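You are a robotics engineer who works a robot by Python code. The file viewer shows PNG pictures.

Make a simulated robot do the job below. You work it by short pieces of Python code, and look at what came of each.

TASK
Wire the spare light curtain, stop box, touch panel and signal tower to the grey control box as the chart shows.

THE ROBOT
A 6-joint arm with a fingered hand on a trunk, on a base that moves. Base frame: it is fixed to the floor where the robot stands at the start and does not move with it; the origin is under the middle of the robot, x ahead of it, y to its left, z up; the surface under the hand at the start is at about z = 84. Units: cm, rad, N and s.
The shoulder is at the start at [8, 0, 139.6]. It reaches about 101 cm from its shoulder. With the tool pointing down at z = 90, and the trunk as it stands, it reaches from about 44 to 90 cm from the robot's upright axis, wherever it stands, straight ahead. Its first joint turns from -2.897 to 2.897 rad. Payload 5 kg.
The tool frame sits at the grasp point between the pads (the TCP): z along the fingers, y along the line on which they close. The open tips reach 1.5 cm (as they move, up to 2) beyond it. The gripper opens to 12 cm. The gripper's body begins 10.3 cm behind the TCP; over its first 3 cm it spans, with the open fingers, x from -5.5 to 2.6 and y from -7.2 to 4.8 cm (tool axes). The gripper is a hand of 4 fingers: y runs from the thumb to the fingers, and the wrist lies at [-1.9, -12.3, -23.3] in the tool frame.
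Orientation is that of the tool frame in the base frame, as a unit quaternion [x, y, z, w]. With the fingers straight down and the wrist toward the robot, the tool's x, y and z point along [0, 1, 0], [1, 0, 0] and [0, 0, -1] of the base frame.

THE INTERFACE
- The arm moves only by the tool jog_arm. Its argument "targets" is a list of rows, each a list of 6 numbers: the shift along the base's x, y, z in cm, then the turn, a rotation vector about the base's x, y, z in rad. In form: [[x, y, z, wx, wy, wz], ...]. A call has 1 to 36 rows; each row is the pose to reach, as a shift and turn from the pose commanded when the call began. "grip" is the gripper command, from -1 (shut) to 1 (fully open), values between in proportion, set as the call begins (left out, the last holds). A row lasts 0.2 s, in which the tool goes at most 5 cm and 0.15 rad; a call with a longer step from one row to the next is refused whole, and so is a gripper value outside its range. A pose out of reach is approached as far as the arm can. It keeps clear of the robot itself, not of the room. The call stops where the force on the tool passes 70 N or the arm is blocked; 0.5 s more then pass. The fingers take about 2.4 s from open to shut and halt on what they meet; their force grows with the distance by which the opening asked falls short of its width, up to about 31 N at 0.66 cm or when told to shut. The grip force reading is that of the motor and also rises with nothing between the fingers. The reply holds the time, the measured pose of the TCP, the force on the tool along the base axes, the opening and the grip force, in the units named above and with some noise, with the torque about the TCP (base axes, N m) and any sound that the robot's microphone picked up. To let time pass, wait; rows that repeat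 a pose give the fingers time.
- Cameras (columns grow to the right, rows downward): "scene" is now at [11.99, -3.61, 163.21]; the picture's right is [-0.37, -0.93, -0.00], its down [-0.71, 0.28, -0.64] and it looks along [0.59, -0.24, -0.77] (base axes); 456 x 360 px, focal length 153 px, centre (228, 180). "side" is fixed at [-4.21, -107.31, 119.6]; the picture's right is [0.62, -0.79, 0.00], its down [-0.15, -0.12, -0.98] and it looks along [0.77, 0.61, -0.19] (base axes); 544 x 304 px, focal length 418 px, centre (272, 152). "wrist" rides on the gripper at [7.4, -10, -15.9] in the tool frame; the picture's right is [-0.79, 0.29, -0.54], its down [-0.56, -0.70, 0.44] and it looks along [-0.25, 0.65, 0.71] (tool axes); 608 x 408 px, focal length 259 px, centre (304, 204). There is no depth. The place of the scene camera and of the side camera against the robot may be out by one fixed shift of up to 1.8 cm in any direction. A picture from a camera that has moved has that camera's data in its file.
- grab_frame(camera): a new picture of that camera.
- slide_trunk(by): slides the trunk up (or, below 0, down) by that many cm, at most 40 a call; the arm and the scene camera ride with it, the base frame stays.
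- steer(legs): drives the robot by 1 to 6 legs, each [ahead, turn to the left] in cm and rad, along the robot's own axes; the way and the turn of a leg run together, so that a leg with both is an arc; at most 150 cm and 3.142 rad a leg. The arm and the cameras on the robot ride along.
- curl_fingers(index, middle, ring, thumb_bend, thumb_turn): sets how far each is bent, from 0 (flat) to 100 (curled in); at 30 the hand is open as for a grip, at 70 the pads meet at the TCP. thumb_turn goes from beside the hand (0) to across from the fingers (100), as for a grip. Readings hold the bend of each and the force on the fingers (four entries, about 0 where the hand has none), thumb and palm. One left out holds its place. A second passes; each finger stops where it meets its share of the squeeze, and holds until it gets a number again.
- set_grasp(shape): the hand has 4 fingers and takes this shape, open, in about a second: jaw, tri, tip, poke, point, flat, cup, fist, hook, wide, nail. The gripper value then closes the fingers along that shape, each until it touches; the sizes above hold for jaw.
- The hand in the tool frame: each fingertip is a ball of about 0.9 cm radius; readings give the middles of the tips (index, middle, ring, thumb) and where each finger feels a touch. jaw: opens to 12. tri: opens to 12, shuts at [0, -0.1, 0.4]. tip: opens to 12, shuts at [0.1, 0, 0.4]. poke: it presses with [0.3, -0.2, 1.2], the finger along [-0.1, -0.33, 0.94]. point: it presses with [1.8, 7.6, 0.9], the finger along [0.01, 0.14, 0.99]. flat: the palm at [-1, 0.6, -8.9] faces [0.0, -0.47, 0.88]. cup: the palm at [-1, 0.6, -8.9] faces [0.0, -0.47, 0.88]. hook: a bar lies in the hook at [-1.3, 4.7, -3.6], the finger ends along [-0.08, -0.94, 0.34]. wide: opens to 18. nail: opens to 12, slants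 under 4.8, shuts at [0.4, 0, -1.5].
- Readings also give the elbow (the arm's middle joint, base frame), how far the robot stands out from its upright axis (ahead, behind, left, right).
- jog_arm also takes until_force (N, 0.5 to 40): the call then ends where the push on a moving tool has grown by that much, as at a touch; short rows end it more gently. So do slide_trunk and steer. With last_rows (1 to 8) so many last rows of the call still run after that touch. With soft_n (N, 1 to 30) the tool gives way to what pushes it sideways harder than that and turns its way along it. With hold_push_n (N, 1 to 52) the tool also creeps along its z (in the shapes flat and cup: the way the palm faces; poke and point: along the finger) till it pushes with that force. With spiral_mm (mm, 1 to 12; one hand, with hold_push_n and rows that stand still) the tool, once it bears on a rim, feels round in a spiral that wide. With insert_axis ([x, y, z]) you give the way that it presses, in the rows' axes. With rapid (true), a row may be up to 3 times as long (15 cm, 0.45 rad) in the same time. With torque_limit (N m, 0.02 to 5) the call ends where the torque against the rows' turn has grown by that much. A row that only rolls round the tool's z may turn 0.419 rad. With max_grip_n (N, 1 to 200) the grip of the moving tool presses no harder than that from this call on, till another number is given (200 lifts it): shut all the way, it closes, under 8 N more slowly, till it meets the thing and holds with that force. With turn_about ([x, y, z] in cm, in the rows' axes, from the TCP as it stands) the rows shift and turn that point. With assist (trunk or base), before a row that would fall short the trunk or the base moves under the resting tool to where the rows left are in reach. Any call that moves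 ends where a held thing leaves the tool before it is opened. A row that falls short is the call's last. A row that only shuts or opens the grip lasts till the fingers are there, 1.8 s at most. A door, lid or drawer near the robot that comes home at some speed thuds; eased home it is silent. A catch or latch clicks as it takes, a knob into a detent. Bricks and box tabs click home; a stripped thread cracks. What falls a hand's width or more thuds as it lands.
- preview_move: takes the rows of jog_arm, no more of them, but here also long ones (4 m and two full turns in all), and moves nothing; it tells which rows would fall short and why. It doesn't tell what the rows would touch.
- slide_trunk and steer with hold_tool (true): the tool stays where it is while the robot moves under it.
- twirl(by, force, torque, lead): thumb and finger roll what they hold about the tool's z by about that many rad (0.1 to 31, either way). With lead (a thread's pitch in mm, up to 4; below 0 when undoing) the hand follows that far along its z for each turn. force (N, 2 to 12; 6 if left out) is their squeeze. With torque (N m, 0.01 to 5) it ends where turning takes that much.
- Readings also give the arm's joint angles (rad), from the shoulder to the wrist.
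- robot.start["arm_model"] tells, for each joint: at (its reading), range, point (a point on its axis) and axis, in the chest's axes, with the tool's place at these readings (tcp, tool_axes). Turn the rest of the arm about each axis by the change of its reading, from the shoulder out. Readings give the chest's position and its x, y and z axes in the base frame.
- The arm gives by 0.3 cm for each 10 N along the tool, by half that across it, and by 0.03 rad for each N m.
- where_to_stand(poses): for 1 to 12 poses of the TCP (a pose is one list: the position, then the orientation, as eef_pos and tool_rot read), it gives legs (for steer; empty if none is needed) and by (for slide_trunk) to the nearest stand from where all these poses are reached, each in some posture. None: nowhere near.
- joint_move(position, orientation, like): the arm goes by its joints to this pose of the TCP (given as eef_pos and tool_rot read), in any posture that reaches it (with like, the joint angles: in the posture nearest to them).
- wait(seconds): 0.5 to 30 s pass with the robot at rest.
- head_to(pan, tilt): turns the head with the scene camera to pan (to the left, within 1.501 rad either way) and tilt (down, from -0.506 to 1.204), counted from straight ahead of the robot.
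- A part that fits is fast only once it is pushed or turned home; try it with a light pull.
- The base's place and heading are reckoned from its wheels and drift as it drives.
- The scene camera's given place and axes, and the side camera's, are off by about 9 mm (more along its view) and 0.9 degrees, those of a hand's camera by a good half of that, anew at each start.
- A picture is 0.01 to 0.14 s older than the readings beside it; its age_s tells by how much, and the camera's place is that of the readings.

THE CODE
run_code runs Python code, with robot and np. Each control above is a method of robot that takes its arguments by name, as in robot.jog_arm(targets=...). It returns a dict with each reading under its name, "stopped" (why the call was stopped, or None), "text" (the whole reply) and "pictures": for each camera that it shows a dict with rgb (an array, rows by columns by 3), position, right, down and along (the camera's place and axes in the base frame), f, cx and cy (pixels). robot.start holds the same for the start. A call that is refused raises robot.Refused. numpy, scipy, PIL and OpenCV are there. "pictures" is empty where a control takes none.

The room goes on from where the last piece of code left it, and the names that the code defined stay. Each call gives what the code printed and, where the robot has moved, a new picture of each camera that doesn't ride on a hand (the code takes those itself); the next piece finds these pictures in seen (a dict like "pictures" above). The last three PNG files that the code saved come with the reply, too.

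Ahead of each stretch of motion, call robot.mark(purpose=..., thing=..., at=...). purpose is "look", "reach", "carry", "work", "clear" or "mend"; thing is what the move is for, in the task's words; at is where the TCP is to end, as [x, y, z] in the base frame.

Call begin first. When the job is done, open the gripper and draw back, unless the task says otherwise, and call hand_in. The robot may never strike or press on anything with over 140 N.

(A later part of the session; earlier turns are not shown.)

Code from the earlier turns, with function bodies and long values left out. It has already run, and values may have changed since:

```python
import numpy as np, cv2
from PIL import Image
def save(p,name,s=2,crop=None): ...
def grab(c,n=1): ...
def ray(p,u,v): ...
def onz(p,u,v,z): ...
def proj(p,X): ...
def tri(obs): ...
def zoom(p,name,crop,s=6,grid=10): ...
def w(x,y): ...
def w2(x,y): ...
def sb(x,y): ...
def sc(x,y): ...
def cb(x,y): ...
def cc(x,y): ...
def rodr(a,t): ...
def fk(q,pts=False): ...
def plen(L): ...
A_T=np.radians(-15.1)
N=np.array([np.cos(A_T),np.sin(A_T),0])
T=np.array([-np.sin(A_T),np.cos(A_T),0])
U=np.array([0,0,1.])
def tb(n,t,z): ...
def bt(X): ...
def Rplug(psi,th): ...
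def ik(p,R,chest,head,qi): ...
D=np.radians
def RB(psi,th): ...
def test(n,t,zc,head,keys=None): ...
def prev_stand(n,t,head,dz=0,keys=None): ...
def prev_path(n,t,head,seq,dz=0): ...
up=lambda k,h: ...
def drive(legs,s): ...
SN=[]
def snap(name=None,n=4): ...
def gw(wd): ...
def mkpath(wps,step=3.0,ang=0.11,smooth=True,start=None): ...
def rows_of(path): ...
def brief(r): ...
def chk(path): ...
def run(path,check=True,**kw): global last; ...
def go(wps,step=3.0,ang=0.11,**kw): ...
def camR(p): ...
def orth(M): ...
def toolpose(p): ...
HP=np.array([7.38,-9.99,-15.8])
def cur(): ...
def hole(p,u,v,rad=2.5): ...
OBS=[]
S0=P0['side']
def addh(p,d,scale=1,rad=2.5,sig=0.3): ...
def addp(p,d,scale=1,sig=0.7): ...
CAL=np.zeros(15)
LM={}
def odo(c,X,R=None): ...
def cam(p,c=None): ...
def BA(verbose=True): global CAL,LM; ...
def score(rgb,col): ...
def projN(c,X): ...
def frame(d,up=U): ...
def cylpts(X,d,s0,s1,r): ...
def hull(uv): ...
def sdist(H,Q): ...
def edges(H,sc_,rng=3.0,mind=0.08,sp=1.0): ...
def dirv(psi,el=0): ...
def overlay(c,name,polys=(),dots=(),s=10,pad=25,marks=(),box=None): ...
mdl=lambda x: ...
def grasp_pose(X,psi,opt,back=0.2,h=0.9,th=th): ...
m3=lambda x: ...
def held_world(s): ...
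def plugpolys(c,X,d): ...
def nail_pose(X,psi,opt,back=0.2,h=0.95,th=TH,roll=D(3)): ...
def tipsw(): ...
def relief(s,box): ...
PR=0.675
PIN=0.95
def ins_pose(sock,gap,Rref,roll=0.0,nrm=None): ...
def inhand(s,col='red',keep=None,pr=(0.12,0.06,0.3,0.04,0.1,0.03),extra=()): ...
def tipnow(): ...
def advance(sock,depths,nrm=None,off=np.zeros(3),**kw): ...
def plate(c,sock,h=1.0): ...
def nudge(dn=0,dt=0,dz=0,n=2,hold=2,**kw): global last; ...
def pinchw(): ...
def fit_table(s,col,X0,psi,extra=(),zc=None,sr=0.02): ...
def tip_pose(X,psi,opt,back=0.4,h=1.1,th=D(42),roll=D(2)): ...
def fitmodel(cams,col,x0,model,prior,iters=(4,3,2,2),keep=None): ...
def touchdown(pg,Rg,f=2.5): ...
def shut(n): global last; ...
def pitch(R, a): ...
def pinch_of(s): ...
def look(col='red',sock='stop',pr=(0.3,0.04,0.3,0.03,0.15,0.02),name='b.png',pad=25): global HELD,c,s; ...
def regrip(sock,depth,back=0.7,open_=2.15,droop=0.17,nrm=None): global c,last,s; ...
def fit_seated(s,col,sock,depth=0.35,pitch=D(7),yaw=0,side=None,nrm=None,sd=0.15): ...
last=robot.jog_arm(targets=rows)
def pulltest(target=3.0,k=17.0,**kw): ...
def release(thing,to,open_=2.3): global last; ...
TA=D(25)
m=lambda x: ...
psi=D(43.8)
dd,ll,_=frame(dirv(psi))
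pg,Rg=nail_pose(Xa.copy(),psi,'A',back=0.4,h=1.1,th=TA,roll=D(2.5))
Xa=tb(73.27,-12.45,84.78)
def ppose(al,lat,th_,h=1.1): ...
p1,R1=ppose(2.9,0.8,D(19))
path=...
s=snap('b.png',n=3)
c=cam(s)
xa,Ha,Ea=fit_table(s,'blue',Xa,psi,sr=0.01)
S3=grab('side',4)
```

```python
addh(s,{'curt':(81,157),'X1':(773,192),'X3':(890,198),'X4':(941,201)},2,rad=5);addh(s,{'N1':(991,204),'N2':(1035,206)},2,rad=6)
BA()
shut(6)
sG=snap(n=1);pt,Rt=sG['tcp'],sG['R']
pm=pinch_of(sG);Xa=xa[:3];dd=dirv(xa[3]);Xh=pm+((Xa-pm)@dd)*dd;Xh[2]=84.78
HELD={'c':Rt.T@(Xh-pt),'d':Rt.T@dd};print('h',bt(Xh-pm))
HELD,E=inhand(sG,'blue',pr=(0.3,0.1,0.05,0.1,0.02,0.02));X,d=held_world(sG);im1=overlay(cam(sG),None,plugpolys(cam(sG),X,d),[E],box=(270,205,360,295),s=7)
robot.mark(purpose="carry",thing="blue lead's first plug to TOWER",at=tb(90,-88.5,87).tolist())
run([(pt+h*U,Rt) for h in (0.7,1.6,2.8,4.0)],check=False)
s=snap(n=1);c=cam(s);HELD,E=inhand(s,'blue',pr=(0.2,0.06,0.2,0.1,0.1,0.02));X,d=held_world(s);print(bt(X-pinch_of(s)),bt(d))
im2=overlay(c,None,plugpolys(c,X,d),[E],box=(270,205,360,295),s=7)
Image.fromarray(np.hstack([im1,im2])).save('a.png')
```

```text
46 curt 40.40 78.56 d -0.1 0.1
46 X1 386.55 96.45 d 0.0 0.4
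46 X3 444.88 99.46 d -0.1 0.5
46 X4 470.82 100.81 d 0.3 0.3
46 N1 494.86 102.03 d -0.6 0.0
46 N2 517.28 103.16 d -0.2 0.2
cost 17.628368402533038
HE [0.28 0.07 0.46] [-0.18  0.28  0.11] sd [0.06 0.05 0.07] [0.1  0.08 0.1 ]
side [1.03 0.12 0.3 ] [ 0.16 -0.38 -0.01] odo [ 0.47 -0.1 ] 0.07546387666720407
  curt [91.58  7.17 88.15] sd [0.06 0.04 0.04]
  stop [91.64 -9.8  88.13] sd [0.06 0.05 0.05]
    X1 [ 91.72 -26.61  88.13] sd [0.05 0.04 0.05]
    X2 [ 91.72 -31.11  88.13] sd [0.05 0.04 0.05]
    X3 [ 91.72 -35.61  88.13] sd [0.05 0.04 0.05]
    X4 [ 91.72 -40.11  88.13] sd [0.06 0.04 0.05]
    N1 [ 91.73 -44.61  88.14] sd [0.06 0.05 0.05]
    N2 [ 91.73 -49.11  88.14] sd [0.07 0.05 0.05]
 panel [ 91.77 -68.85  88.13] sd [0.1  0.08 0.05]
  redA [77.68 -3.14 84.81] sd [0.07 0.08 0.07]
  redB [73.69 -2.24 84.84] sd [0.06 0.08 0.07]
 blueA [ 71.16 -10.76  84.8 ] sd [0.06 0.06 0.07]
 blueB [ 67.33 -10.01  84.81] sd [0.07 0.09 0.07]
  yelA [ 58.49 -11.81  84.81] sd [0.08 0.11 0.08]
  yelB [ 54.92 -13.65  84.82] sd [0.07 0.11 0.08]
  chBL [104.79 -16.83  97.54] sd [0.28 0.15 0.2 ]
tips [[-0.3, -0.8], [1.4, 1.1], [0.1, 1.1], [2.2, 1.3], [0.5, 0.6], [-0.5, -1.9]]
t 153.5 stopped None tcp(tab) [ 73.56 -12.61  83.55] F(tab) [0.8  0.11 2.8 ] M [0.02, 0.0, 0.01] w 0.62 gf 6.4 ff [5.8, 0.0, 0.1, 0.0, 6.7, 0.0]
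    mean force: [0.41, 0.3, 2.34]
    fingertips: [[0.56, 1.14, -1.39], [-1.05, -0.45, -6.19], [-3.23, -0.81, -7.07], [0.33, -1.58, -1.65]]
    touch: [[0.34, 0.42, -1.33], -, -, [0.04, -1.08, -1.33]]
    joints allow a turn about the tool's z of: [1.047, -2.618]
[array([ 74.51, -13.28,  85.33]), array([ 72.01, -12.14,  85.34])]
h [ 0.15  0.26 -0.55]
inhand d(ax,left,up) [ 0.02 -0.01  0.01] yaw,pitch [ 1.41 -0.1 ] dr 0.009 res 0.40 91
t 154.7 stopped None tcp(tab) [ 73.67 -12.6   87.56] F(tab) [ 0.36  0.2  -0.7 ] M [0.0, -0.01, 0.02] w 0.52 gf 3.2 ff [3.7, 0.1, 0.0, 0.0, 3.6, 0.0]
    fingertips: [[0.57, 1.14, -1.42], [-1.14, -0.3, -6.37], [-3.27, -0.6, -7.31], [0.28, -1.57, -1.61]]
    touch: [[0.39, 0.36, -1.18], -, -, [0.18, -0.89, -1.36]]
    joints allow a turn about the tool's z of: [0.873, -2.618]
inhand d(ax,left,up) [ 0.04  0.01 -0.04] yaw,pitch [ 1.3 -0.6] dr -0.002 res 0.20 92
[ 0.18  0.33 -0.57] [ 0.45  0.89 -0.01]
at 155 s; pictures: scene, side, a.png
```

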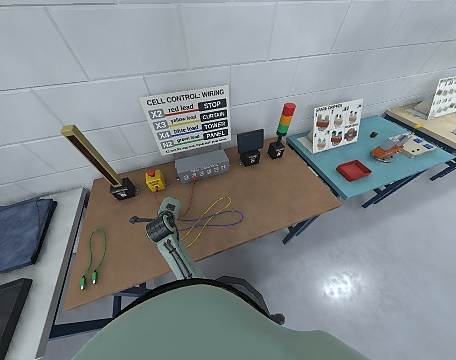

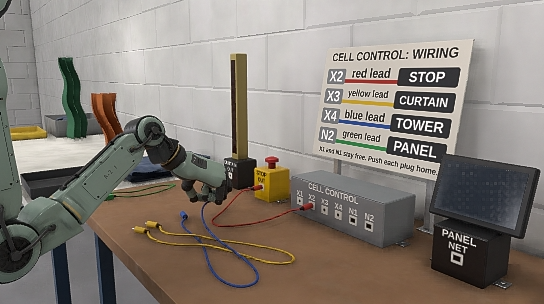

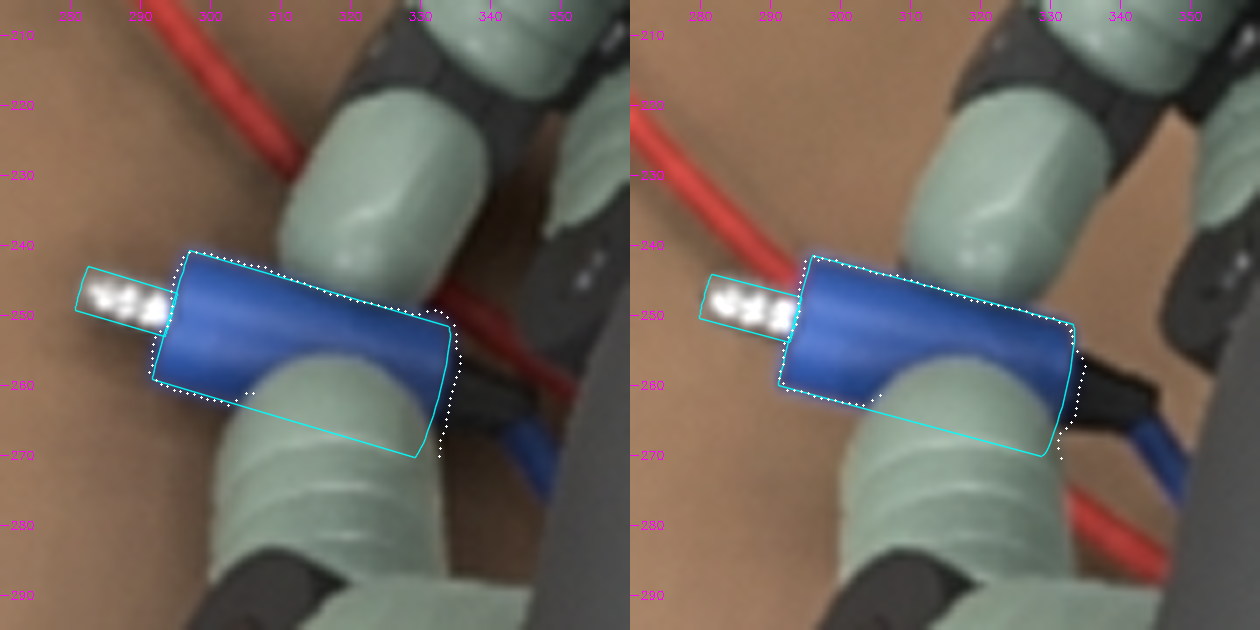

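```python
PL=2.8
pt2,Rt2=s['tcp'],s['R'];dW=Rt2@HELD['d'];psi0=np.arctan2(dW[1],dW[0])
Ry=lambda rel:rodr(U,A_T+D(rel)-psi0)@Rt2
wps=[(pt2+tb(1.5,-3,5),Ry(55)),(tb(77,-45,99),Ry(42)),(tb(81,-83,102.5),Ry(28))]
path=mkpath(wps,step=3.6,start=(pt2,Rt2));print(len(path))
run(path)
if not last['stopped']:
    s1=snap('a.png',n=1)
    last=robot.slide_trunk(by=-13);brief(last);print(last['elbow'],last['joint angles'])
    s=snap('b.png',n=2);c=cam(s);HELD,E=inhand(s,'blue',pr=(0.2,0.06,0.2,0.1,0.1,0.02));X,d=held_world(s);print(bt(X-pinch_of(s)),bt(d))
    overlay(c,'c.png',plugpolys(c,X,d),[E],pad=25)
```

```text
25
t 160.2 stopped None tcp(tab) [ 80.77 -83.1  102.27] F(tab) [ 0.57 -0.57 -0.6 ] M [-0.01, -0.02, -0.01] w 0.52 gf 2.5 ff [5.2, 0.0, 0.0, 0.0, 5.3, 0.1]
    fingertips: [[0.53, 0.97, -1.41], [-1.05, -0.29, -6.93], [-3.27, -0.53, -7.61], [0.28, -1.57, -1.61]]
    touch: [[0.44, 0.42, -1.28], -, -, [0.2, -0.88, -1.38]]
    joints allow a turn about the tool's z of: [1.396, -1.396]
t 164.3 stopped None tcp(tab) [ 80.72 -83.28  89.33] F(tab) [0.69 0.5  0.3 ] M [0.01, 0.0, 0.01] w 0.51 gf 3.3 ff [2.8, 0.1, 0.0, 0.1, 2.9, 0.0]
    fingertips: [[0.55, 1.16, -1.36], [-1.09, -0.42, -6.3], [-3.34, -0.69, -7.15], [0.25, -1.54, -1.65]]
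    touch: [[0.29, 0.44, -1.08], -, -, [0.15, -0.83, -1.18]]
[30.79, -61.32, 94.53] [0.941, 0.812, 0.0, 1.316, 0.168, -1.344, 0.421]
inhand d(ax,left,up) [-0.04  0.01 -0.07] yaw,pitch [-2.64  4.51] dr -0.010 res 0.26 89
[ 0.31  0.19 -0.62] [0.9  0.43 0.06]
at 164 s; pictures: scene, side, a.png, b.png, c.png
```

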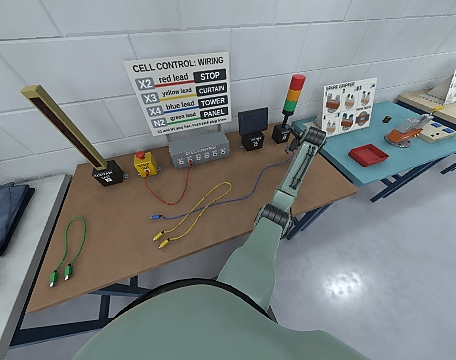

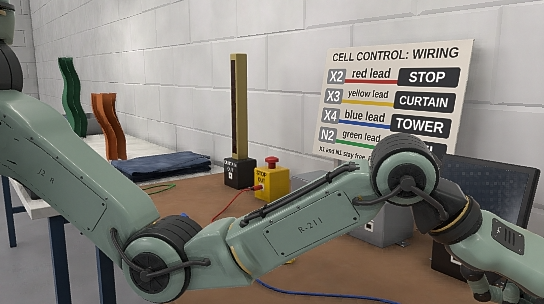

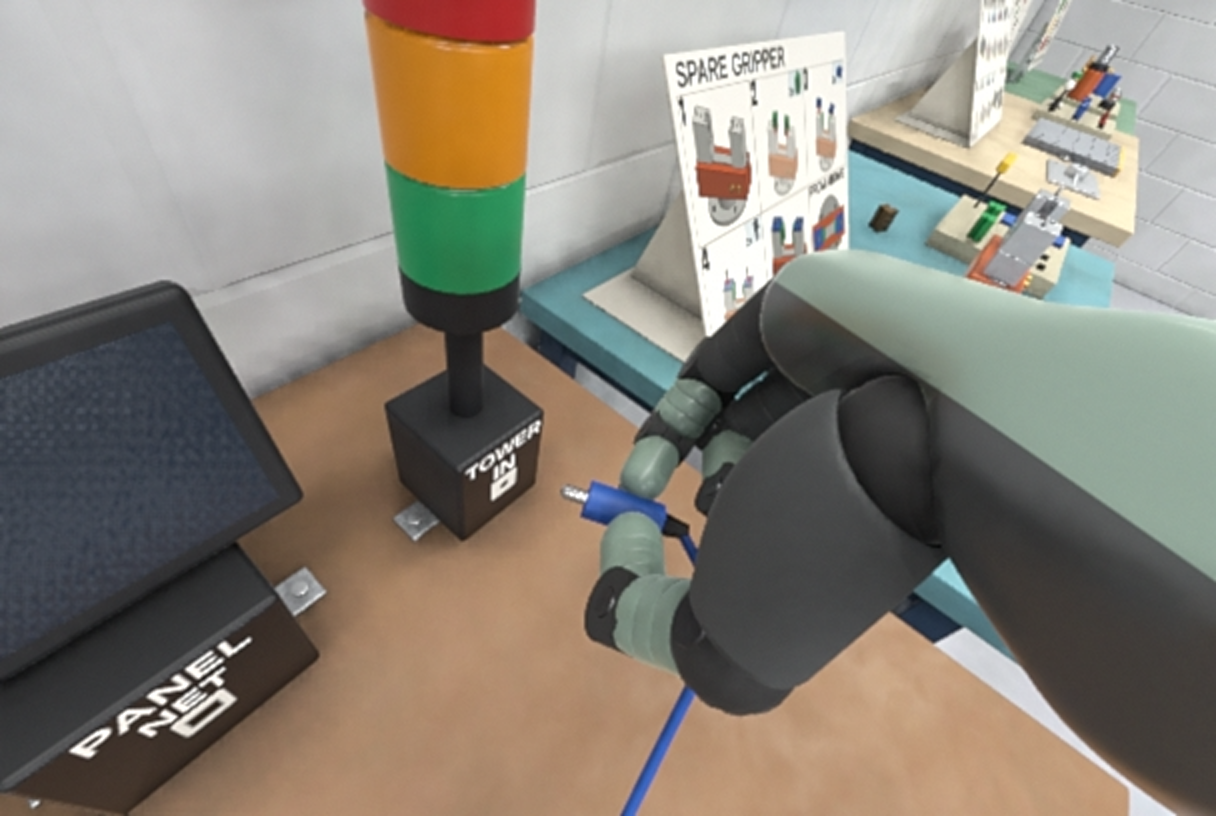

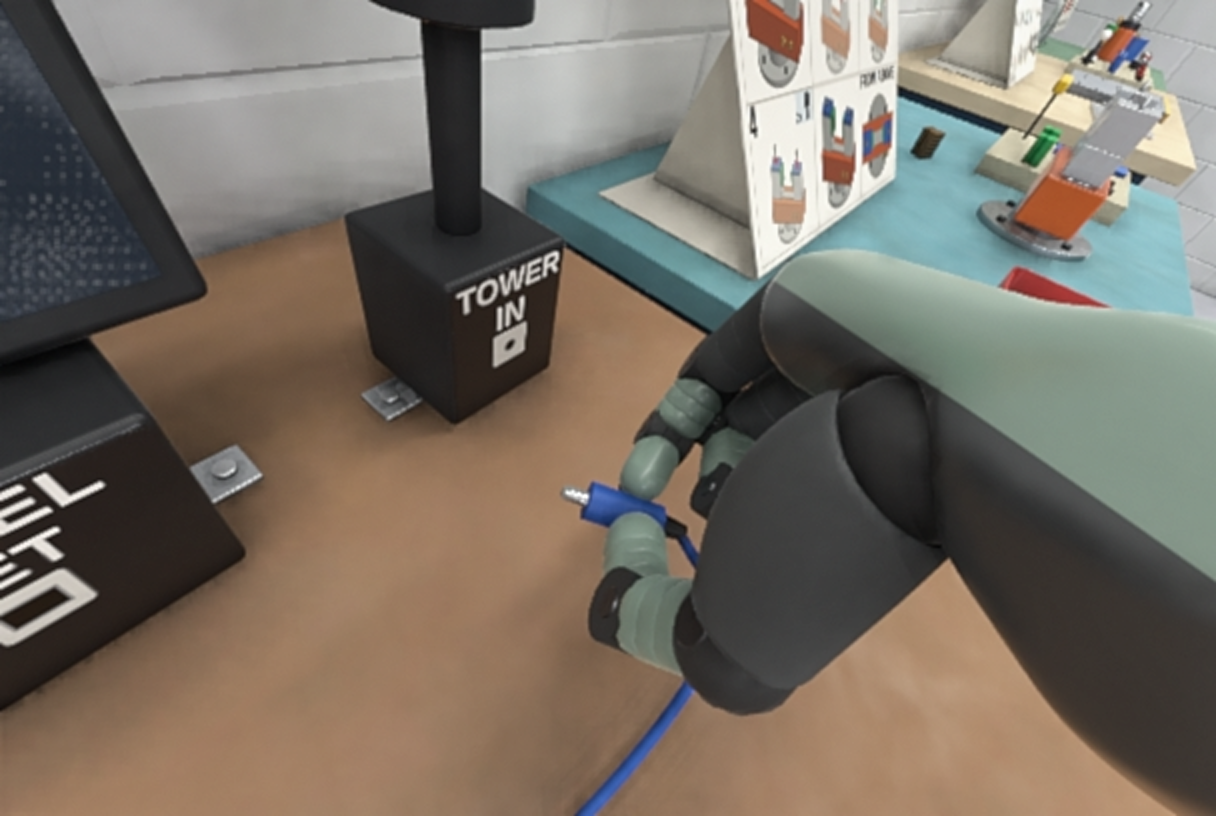

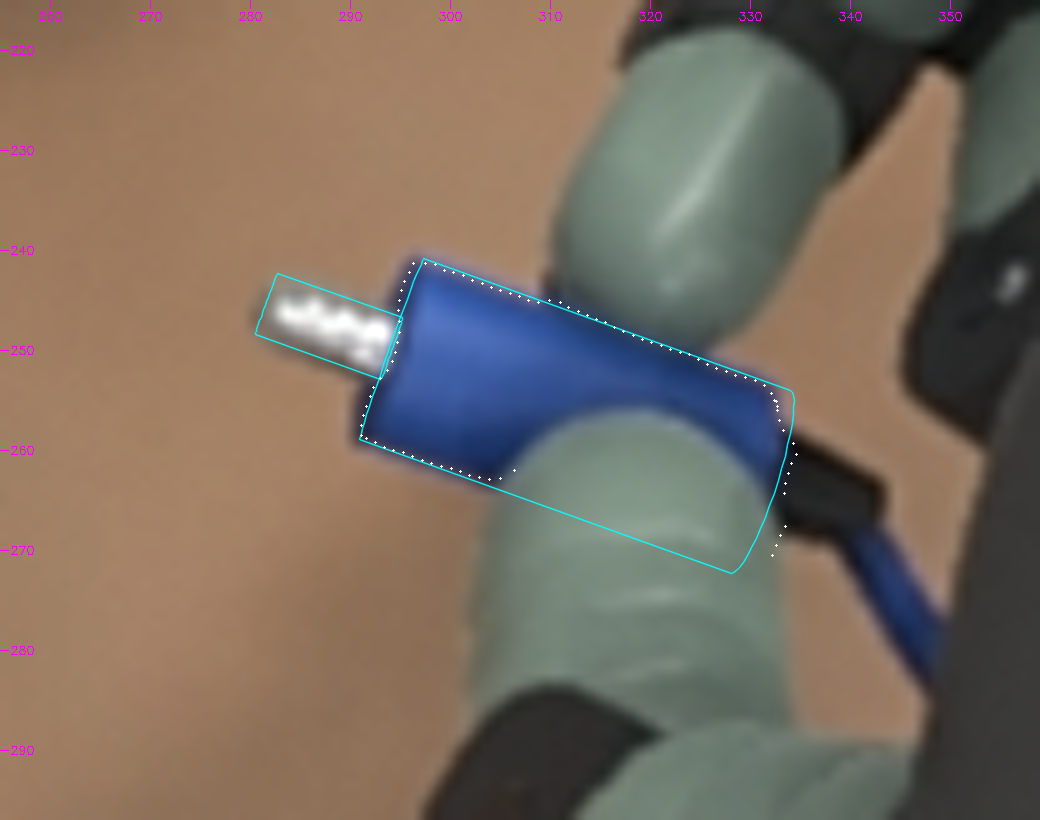

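```python
addh(s1,{'tower':(503,485)},2,rad=2);addh(s,{'tower':(509,345)},2,rad=3)
addp(s1,{'panel':(203,713),'scrBR':(301,494),'towFL':(464,540)},2,sig=0.8);addp(s,{'panel':(43,607),'scrBR':(205,291),'towFL':(456,423)},2,sig=0.8)
BA()
print('screen top right',bt(tri([(cam(s1),88,141.5),(cam(S0),540.5,168)])[0]))
c=cam(s);X,d=held_world(s)
circ=lambda c,X,d,s0,r:projN(c,cylpts(X,d,s0,s0,r)[:48])
im1=overlay(c,None,[circ(c,X,d,PL/2,PR),circ(c,X,d,-PL/2,PR),circ(c,X,d,PL/2+PIN,0.27),circ(c,X,d,-PL/2-0.93,0.28)],box=(276,234,350,278),s=16)
im2=overlay(c,None,[np.zeros((3,2))],box=(276,234,350,278),s=16)
Image.fromarray(np.vstack([im1,(255*(im2/255.)**0.6).astype(np.uint8)])).save('a.png')
```

```text
49 tower 252.10 242.02 d 0.6 -0.5
50 tower 254.99 172.44 d 0.5 -0.1
cost 22.61858236473744
HE [0.29 0.08 0.45] [-0.16  0.27  0.11] sd [0.05 0.05 0.06] [0.09 0.08 0.08]
side [1.04 0.14 0.31] [ 0.16 -0.37 -0.02] odo [ 0.48 -0.09] 0.06721571643385547
  curt [91.58  7.17 88.14] sd [0.05 0.04 0.04]
  stop [91.64 -9.79 88.12] sd [0.06 0.05 0.05]
    X1 [ 91.72 -26.6   88.12] sd [0.05 0.04 0.05]
    X2 [ 91.72 -31.1   88.12] sd [0.05 0.03 0.04]
    X3 [ 91.72 -35.6   88.13] sd [0.05 0.04 0.04]
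    X4 [ 91.73 -40.1   88.13] sd [0.05 0.04 0.04]
    N1 [ 91.73 -44.6   88.13] sd [0.05 0.04 0.05]
    N2 [ 91.73 -49.1   88.14] sd [0.06 0.04 0.05]
 panel [ 91.78 -68.83  88.12] sd [0.07 0.04 0.05]
  redA [77.69 -3.13 84.81] sd [0.07 0.08 0.07]
  redB [73.7  -2.23 84.84] sd [0.06 0.08 0.07]
 blueA [ 71.16 -10.75  84.8 ] sd [0.05 0.06 0.07]
 blueB [ 67.34 -10.    84.81] sd [0.06 0.09 0.07]
  yelA [ 58.49 -11.79  84.81] sd [0.07 0.1  0.08]
  yelB [ 54.92 -13.64  84.82] sd [0.07 0.1  0.08]
  chBL [104.8  -16.83  97.53] sd [0.28 0.15 0.2 ]
 tower [ 91.86 -87.66  88.12] sd [0.07 0.07 0.05]
 scrBR [ 96.08 -77.07  93.47] sd [0.23 0.12 0.21]
 towFL [ 92.14 -84.23  84.29] sd [0.26 0.32 0.55]
  res 49 panel [2.74 0.1 ]
tips [[-0.3, -0.6], [1.4, 1.2], [0.1, 1.1], [2.2, 1.3], [0.5, 0.6], [-0.5, -1.9]]
screen top right [ 99.75 -77.12 104.77]
at 164 s; pictures: a.png
```

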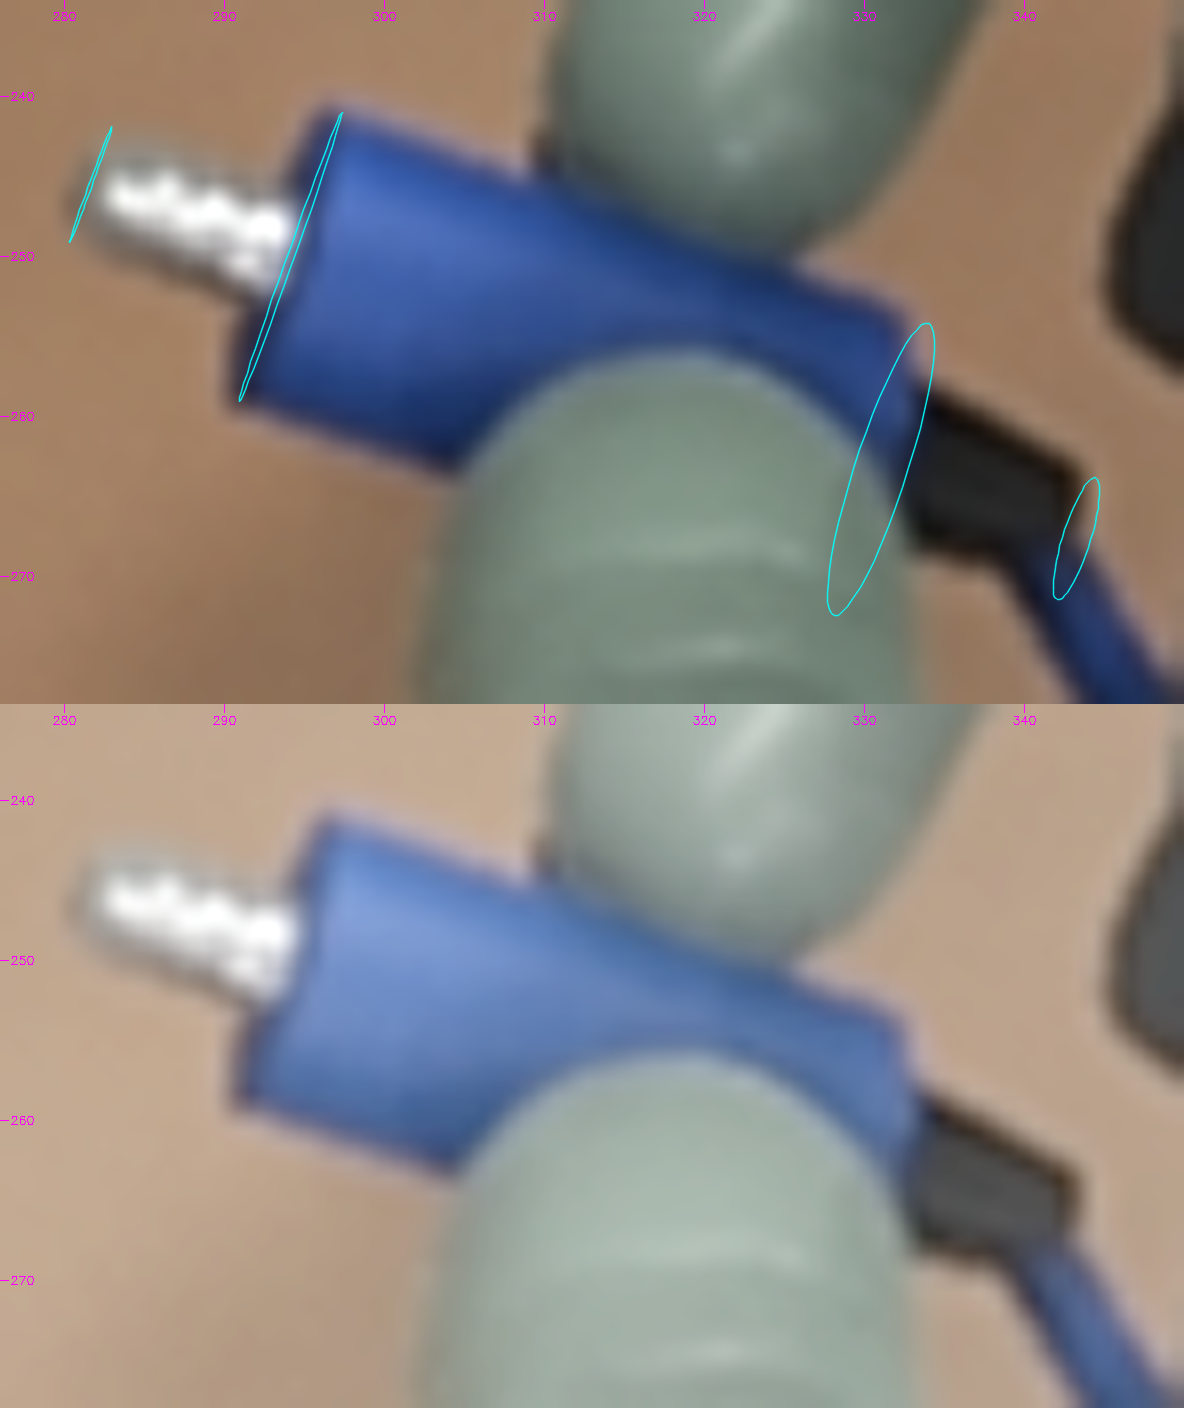

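```python
OBS[:]=[o for o in OBS if not(o[0]['id']==49 and o[1]=='panel')]
HELD0=dict(HELD)
def reyaw(H,Href):
    """keep the image-plane direction of H but the yaw (tool y part) of Href"""
    v=(H['c']-(HP+CAL[:3]));v/=np.linalg.norm(v)
    k=(Href['d'][1]-H['d'][1])/v[1];d=H['d']+k*v;return {'c':H['c'],'d':d/np.linalg.norm(d)}
Href={'d':Rt2.T@dW};print(Href,HELD)
HELD=reyaw(HELD,Href);HELD,E=inhand(s,'blue',pr=(0.2,0.06,0.1,0.015,0.1,0.02));X,d=held_world(s);print(HELD,bt(d),bt(X-pinch_of(s)))
pi_,Ri=ins_pose(LM['tower'],1.2,s['R'],roll=D(-12));
if (Ri[:,1]@U)<0: pi_,Ri=ins_pose(LM['tower'],1.2,s['R'],roll=D(12))
print('index side up',Ri[:,1]@U,'theta',np.degrees(np.arcsin(Ri[:,2]@N)))
print(ik(pi_+2.3*N,Ri,np.array(last['chest position']),last['robot x, y, heading'][2],last['joint angles']))
print(chk(mkpath([(pi_-2*N+0.3*U,Ri),(pi_+2.6*N,Ri)])))
```

```text
{'d': array([ 0.9 , -0.08,  0.43])} {'c': array([ 0.47, -0.27, -0.8 ]), 'd': array([ 0.93, -0.03,  0.36])}
inhand d(ax,left,up) [-0.02 -0.01  0.01] yaw,pitch [-0.02  0.25] dr -0.010 res 0.25 90
{'c': array([ 0.45, -0.26, -0.81]), 'd': array([ 0.96, -0.08,  0.27])} [0.87 0.47 0.15] [ 0.29  0.17 -0.61]
index side up 0.2655160729922384 theta 15.849881673032677
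(array([ 0.69,  1.09,  0.  ,  0.62, -0.68, -1.  ,  1.22]), np.float64(2.729958363871979e-14), array([[ 18.39, -31.84, 130.2 ],
       [ 18.39, -31.84, 119.7 ],
       [ 24.94, -40.43, 114.  ],
       [ 41.32, -61.91, 104.14],
       [ 48.17, -70.9 , 101.8 ],
       [ 62.05, -89.1 , 104.97],
       [ 61.75, -94.82, 100.94]]))
every row is in reach
at 164 s; pictures: scene, side
```

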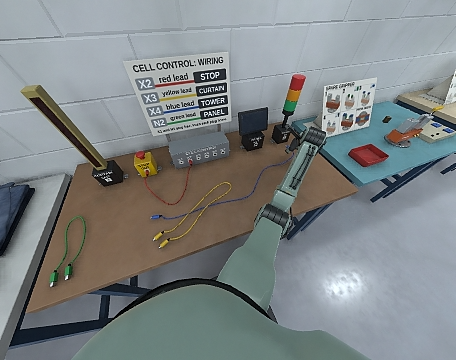

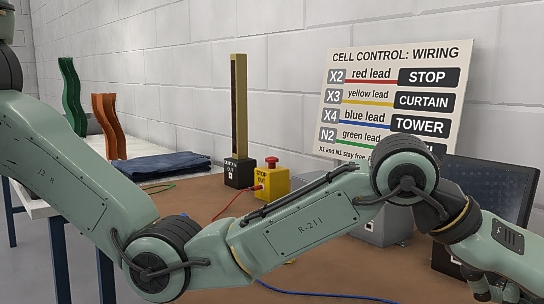

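```python
go([(pi_-2.5*N+0.6*U+0.8*T,rodr(U,D(6))@Ri),(pi_,Ri)],step=1.6,ang=0.08)
look('blue','tower',pr=(0.15,0.05,0.15,0.015,0.1,0.02),pad=30)
print(bt(c['position']))
```

```text
t 166.8 stopped None tcp(tab) [ 88.18 -88.08  87.11] F(tab) [ 0.91  0.45 -0.2 ] M [0.01, 0.03, -0.02] w 0.51 gf 2.4 ff [3.1, 0.1, 0.1, 0.0, 3.3, 0.1]
    fingertips: [[0.55, 1.16, -1.36], [-1.09, -0.42, -6.3], [-3.34, -0.69, -7.15], [0.25, -1.54, -1.65]]
    touch: [[0.21, 0.49, -0.94], -, -, [0.17, -0.86, -1.08]]
    joints allow a turn about the tool's z of: [0.349, -1.571]
inhand d(ax,left,up) [-0.07  0.   -0.06] yaw,pitch [-0.09  2.49] dr -0.011 res 0.34 89
tip-sock [-1.11 -0.01 -0.19] dir [1.   0.   0.05] centre-pinch [ 0.18 -0.12 -0.7 ]
[ 92.09 -74.4  100.83]
at 167 s; pictures: scene, side, b.png
```

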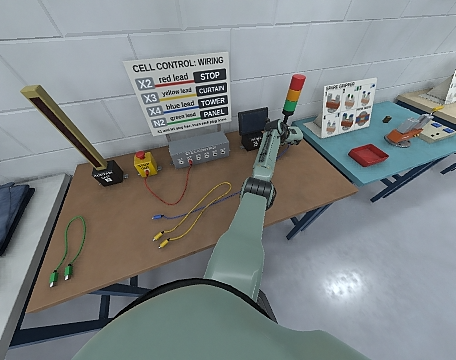

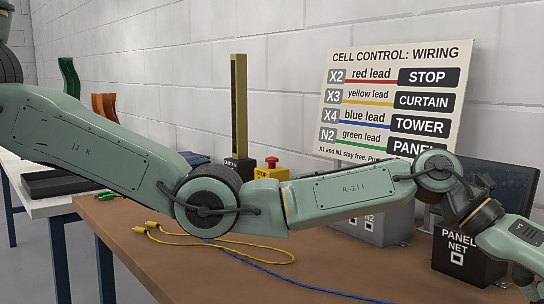

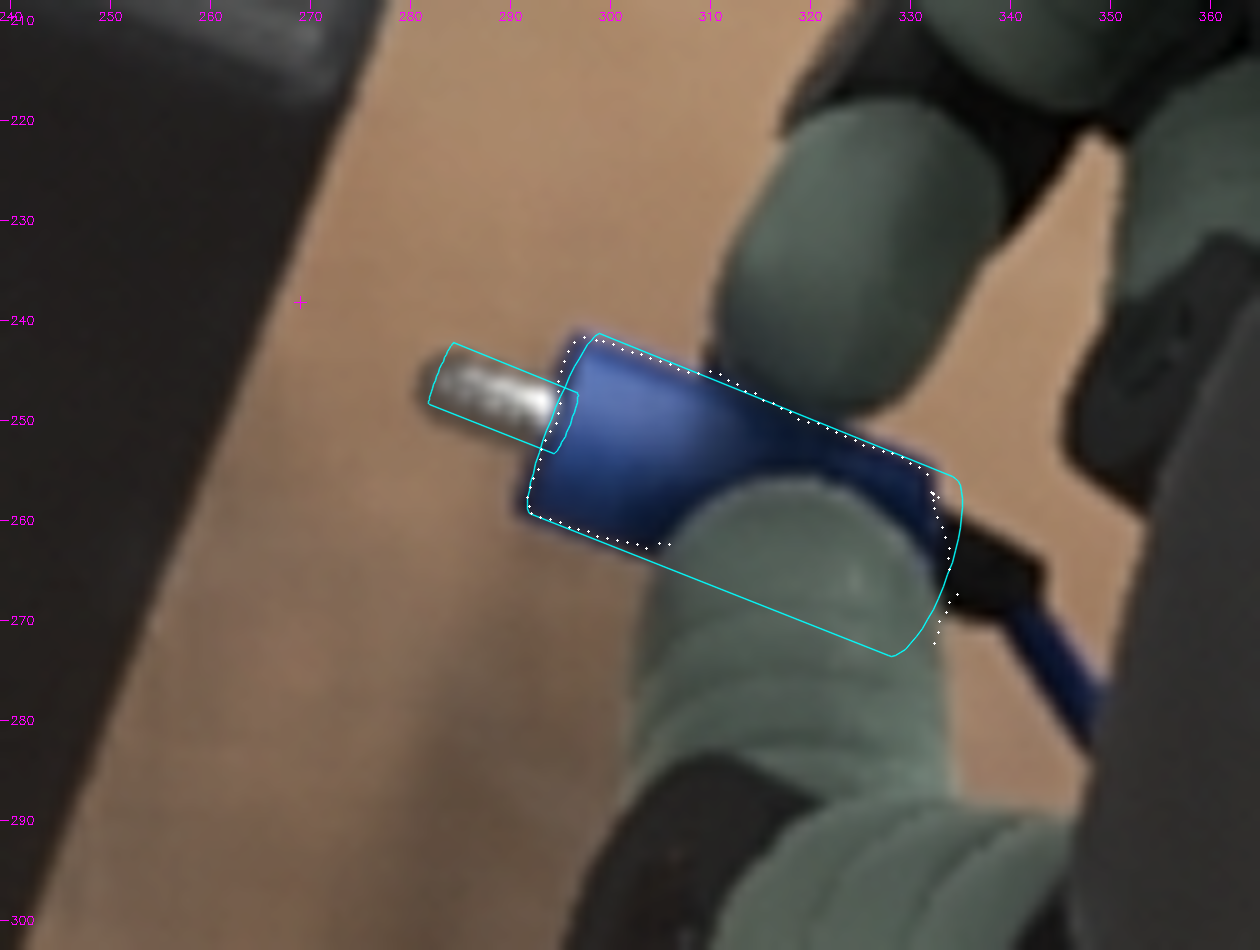

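```python
HELD['c']=HELD['c']+0.09*HELD['d']
robot.mark(purpose="work",thing="blue lead's first plug into TOWER",at=ins_pose(LM['tower'],-PIN,s['R'])[0].tolist())
advance(LM['tower'],[-0.65,-0.3])
advance(LM['tower'],[-0.15,0,0.12,0.24,0.36,0.48,0.6,0.72,0.84],until_force=3.5)
look('blue','tower',pr=(0.2,0.05,0.15,0.03,0.1,0.02),pad=25)
```

```text
t 167.9 stopped None tcp(tab) [ 88.78 -88.22  87.33] F(tab) [-0.53  1.2  -0.6 ] M [0.03, 0.0, 0.0] w 0.51 gf 3.2 ff [3.0, 0.0, 0.2, 0.0, 3.2, 0.0]
    fingertips: [[0.55, 1.16, -1.36], [-1.09, -0.42, -6.3], [-3.34, -0.69, -7.15], [0.25, -1.54, -1.65]]
    touch: [[0.07, 0.4, -0.92], -, -, [0.18, -0.85, -1.28]]
    joints allow a turn about the tool's z of: [0.175, -1.571]
tip-sock [-0.49 -0.03  0.23]
t 170.5 stopped stopped in row 9: the force on the tool changed by as much as was asked; the commanded pose now lies on the row's line, as far along as the tool got tcp(tab) [ 89.85 -88.16  87.19] F(tab) [-2.15 -0.48  0.4 ] M [0.0, -0.03, 0.05] w 0.51 gf 6.3 ff [5.4, 0.1, 0.0, 0.0, 5.5, 0.1]
    fingertips: [[0.66, 1.02, -1.42], [-1.08, -0.2, -6.89], [-3.32, -0.48, -7.68], [0.25, -1.54, -1.65]]
    touch: [[0.01, 0.47, -0.86], -, -, [0.12, -0.92, -0.89]]
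    joints allow a turn about the tool's z of: [0.175, -1.571]
    stopped in row 9: the force on the tool changed by as much as was asked; the commanded pose now lies on the row's line, as far along as the tool got
tip-sock [ 0.64  0.07 -0.06]
inhand d(ax,left,up) [-0.45  0.   -0.04] yaw,pitch [-0.54  3.89] dr -0.015 res 0.35 87
tip-sock [0.18 0.05 0.04] dir [ 0.99 -0.01  0.11] centre-pinch [-0.22 -0.19 -0.78]
at 171 s; pictures: scene, side, b.png
```

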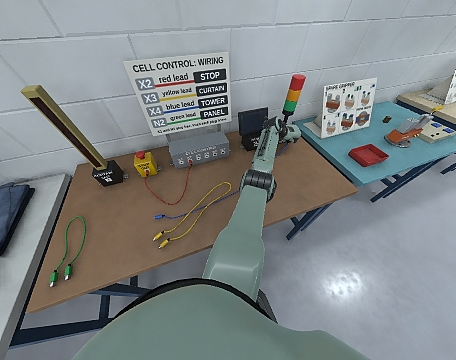

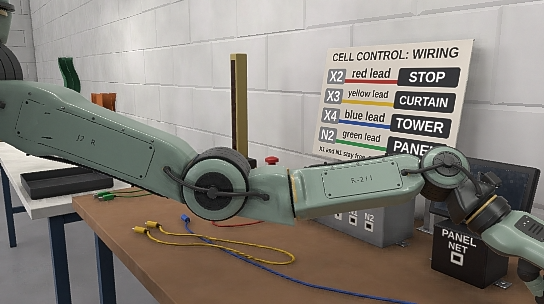

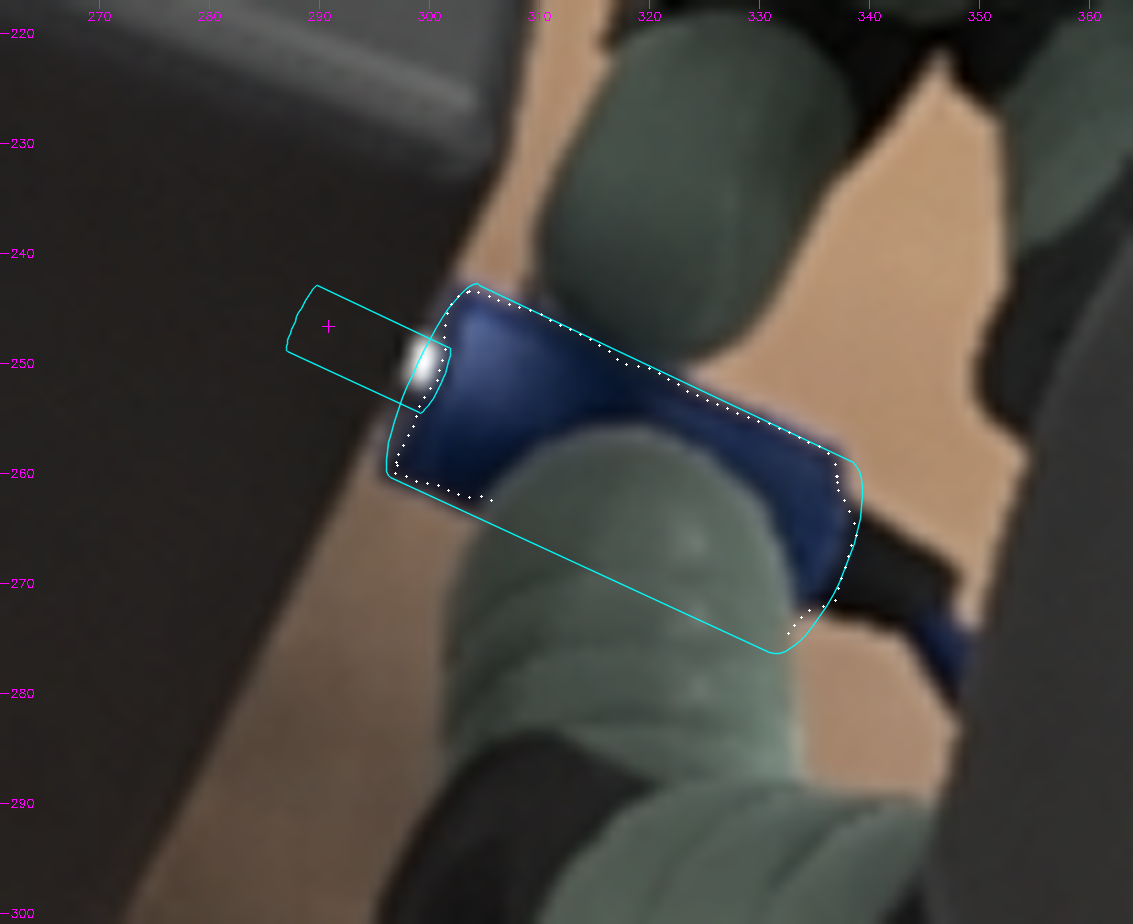

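```python
sp=SN[-2];cp=cam(sp)
def ont(c,u,v,t):
    o,d=ray(c,u,v);return bt(o+d*(t-o@T)/(d@T))
def edge_u(p,v,u0):
    g=p['rgb'][int(v)].astype(float).mean(1);seg=g[u0-8:u0+8];mid=(seg[:3].mean()+seg[-3:].mean())/2
    j=np.where((seg[:-1]<mid)&(seg[1:]>=mid))[0][0];return u0-8+j+.5+(mid-seg[j])/(seg[j+1]-seg[j]),int(v)+.5
print('cam',bt(cp['position']),bt(c['position']))
for v,u in [(225,271),(240,265),(270,254),(295,244)]:
    a=edge_u(sp,v,u);print('prev',a,ont(cp,*a,-84.3),ont(cp,*a,-87.66))
for v,u in [(236,305),(270,290),(285,282),(298,274)]:
    a=edge_u(s,v,u);print('now',a,ont(c,*a,-84.5))
X,d=held_world(s);print('plug centre',bt(X))
# relief end and body front from the picture
for nm,(u,v) in {'relief end':(346.8,272.3),'front centre':(299.3,250.8)}.items(): print(nm,ont(c,u,v,-87.62))
for p in (SN[49],SN[50]):
    o=[o for o in OBS if o[0] is p and o[1]=='tower'][0];print([bt(onz(cam(p),o[2],o[3],z)) for z in (88.0,88.12)])
overlay(cam(SN[50]),'a.png',[plate(cam(SN[50]),LM['tower'])],marks=[proj(cam(SN[50]),LM['tower'])],pad=40,s=9)
save(s,'b.png',2)
```

```text
cam [ 92.09 -74.4  100.83] [ 93.74 -74.33 100.96]
prev (np.float64(271.31190476190477), 225.5) [ 92.05 -84.3   92.21] [ 92.03 -87.66  89.29]
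prev (np.float64(265.36336336336336), 240.5) [ 92.05 -84.3   91.1 ] [ 92.04 -87.66  87.79]
prev (np.float64(253.4375), 270.5) [ 92.08 -84.3   88.51] [ 92.07 -87.66  84.33]
prev (np.float64(243.93560606060606), 295.5) [ 92.07 -84.3   85.91] [ 92.06 -87.66  80.84]
now (np.float64(303.94607843137254), 236.5) [ 91.91 -84.5   92.17]
now (np.float64(287.8888888888889), 270.5) [ 91.86 -84.5   89.3 ]
now (np.float64(280.2138888888889), 285.5) [ 91.87 -84.5   87.79]
now (np.float64(273.2283950617284), 298.5) [ 91.89 -84.5   86.33]
plug centre [ 89.71 -87.59  87.9 ]
relief end [ 87.31 -87.62  87.67]
front centre [ 91.19 -87.62  88.07]
[array([ 91.97, -87.74,  88.  ]), array([ 91.92, -87.69,  88.12])]
[array([ 91.9, -87.7,  88. ]), array([ 91.8 , -87.6 ,  88.12])]
at 171 s; pictures: a.png, b.png
```

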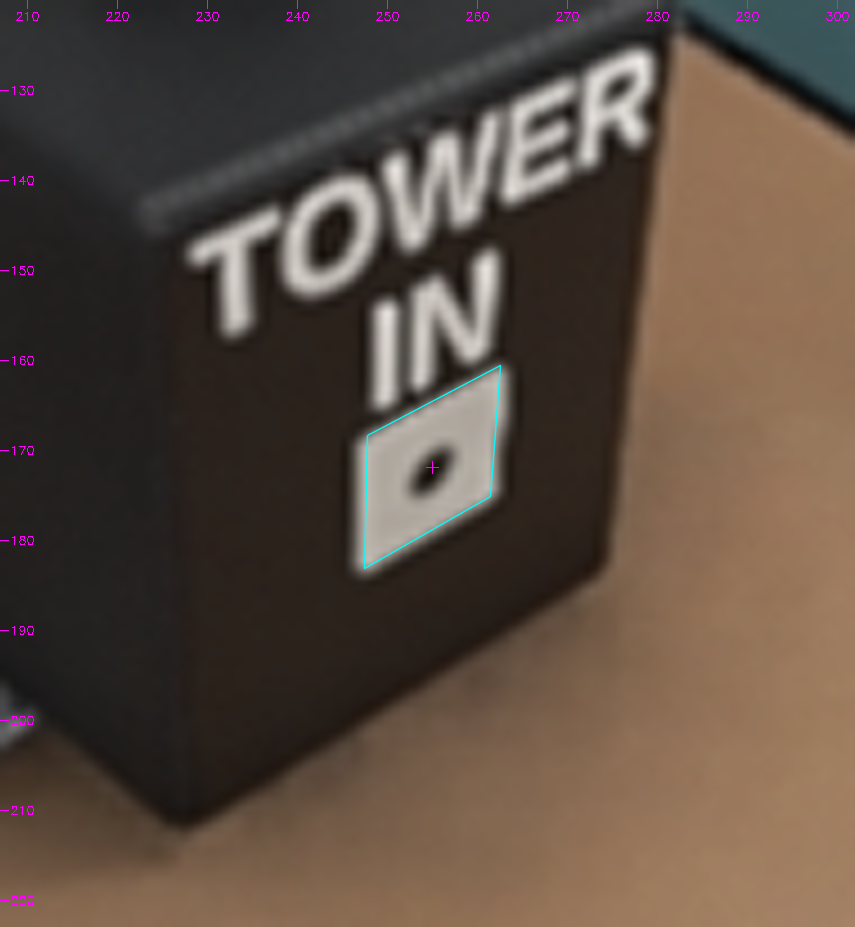

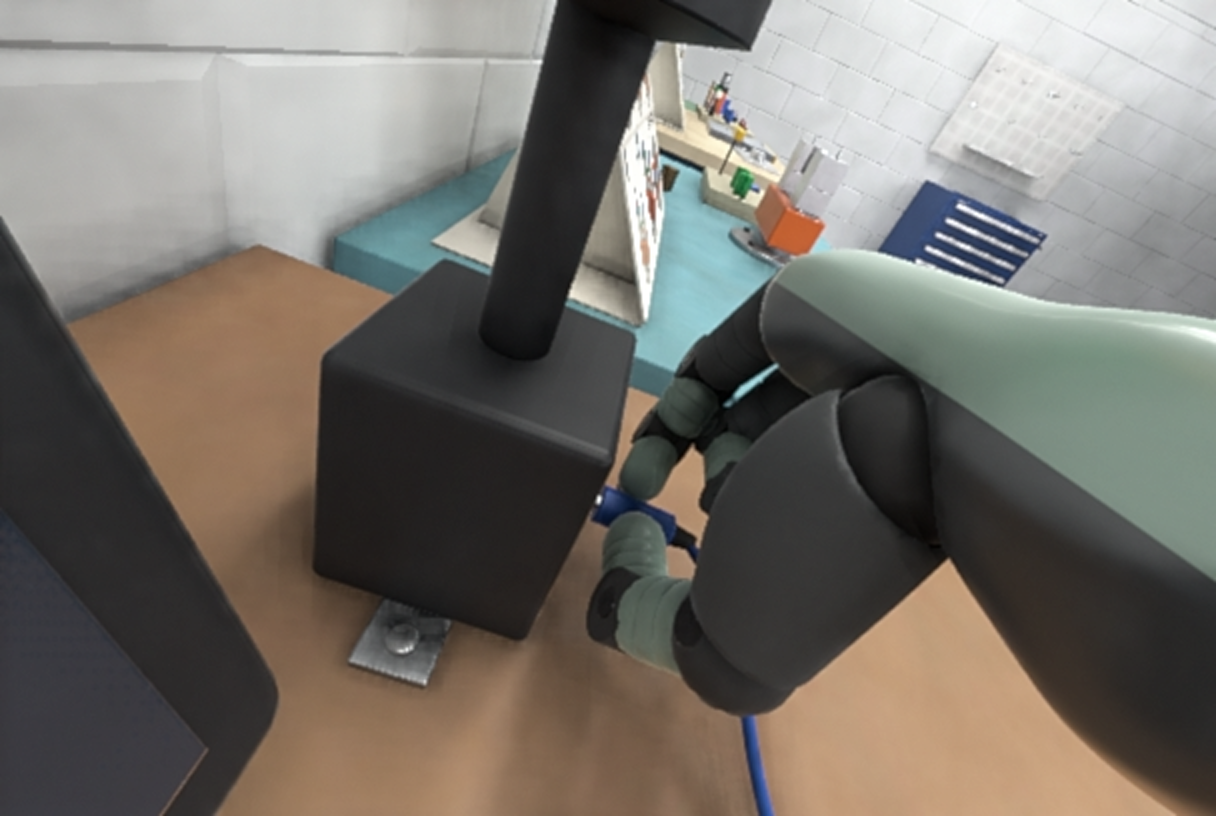

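```python
def gap(s,t=-87.62):
    c=cam(s);out=[]
    for v in (270,285):
        u=int(np.argmax(np.diff(s['rgb'][v,255:297].astype(float).mean(1))))+256
        out.append(ont(c,*edge_u(s,v,u),-84.5)[0])
    return np.mean(out)
nudge(dn=0.1,dz=0.26,dt=-0.04,n=3,hold=2)
look('blue','tower',pr=(0.2,0.05,0.15,0.03,0.12,0.02),pad=25)
print('face',gap(s),'centre',bt(held_world(s)[0]))
```

```text
t 171.6 stopped None tcp(tab) [ 89.95 -88.28  87.26] F(tab) [-2.17  0.76 -1.  ] M [-0.01, -0.04, 0.03] w 0.51 gf 5.5 ff [4.9, 0.0, 0.0, 0.0, 6.2, 0.0]
    mean force: [-2.52, 1.61, -0.36]
    fingertips: [[0.66, 1.02, -1.42], [-1.08, -0.2, -6.89], [-3.32, -0.48, -7.68], [0.25, -1.54, -1.65]]
    touch: [[0.16, 0.47, -0.85], -, -, [0.09, -0.93, -0.85]]
    joints allow a turn about the tool's z of: [0.175, -1.571]
    meanF(tab) [-2.85  0.9  -0.36]
inhand d(ax,left,up) [-0.06 -0.   -0.01] yaw,pitch [ 0.03 -2.59] dr -0.012 res 0.32 85
tip-sock [ 0.26 -0.11  0.15] dir [ 1.   -0.    0.07] centre-pinch [-0.28 -0.19 -0.8 ]
face 91.99389458707732 centre [ 89.78 -87.75  88.12]
at 172 s; pictures: scene, side, b.png
```

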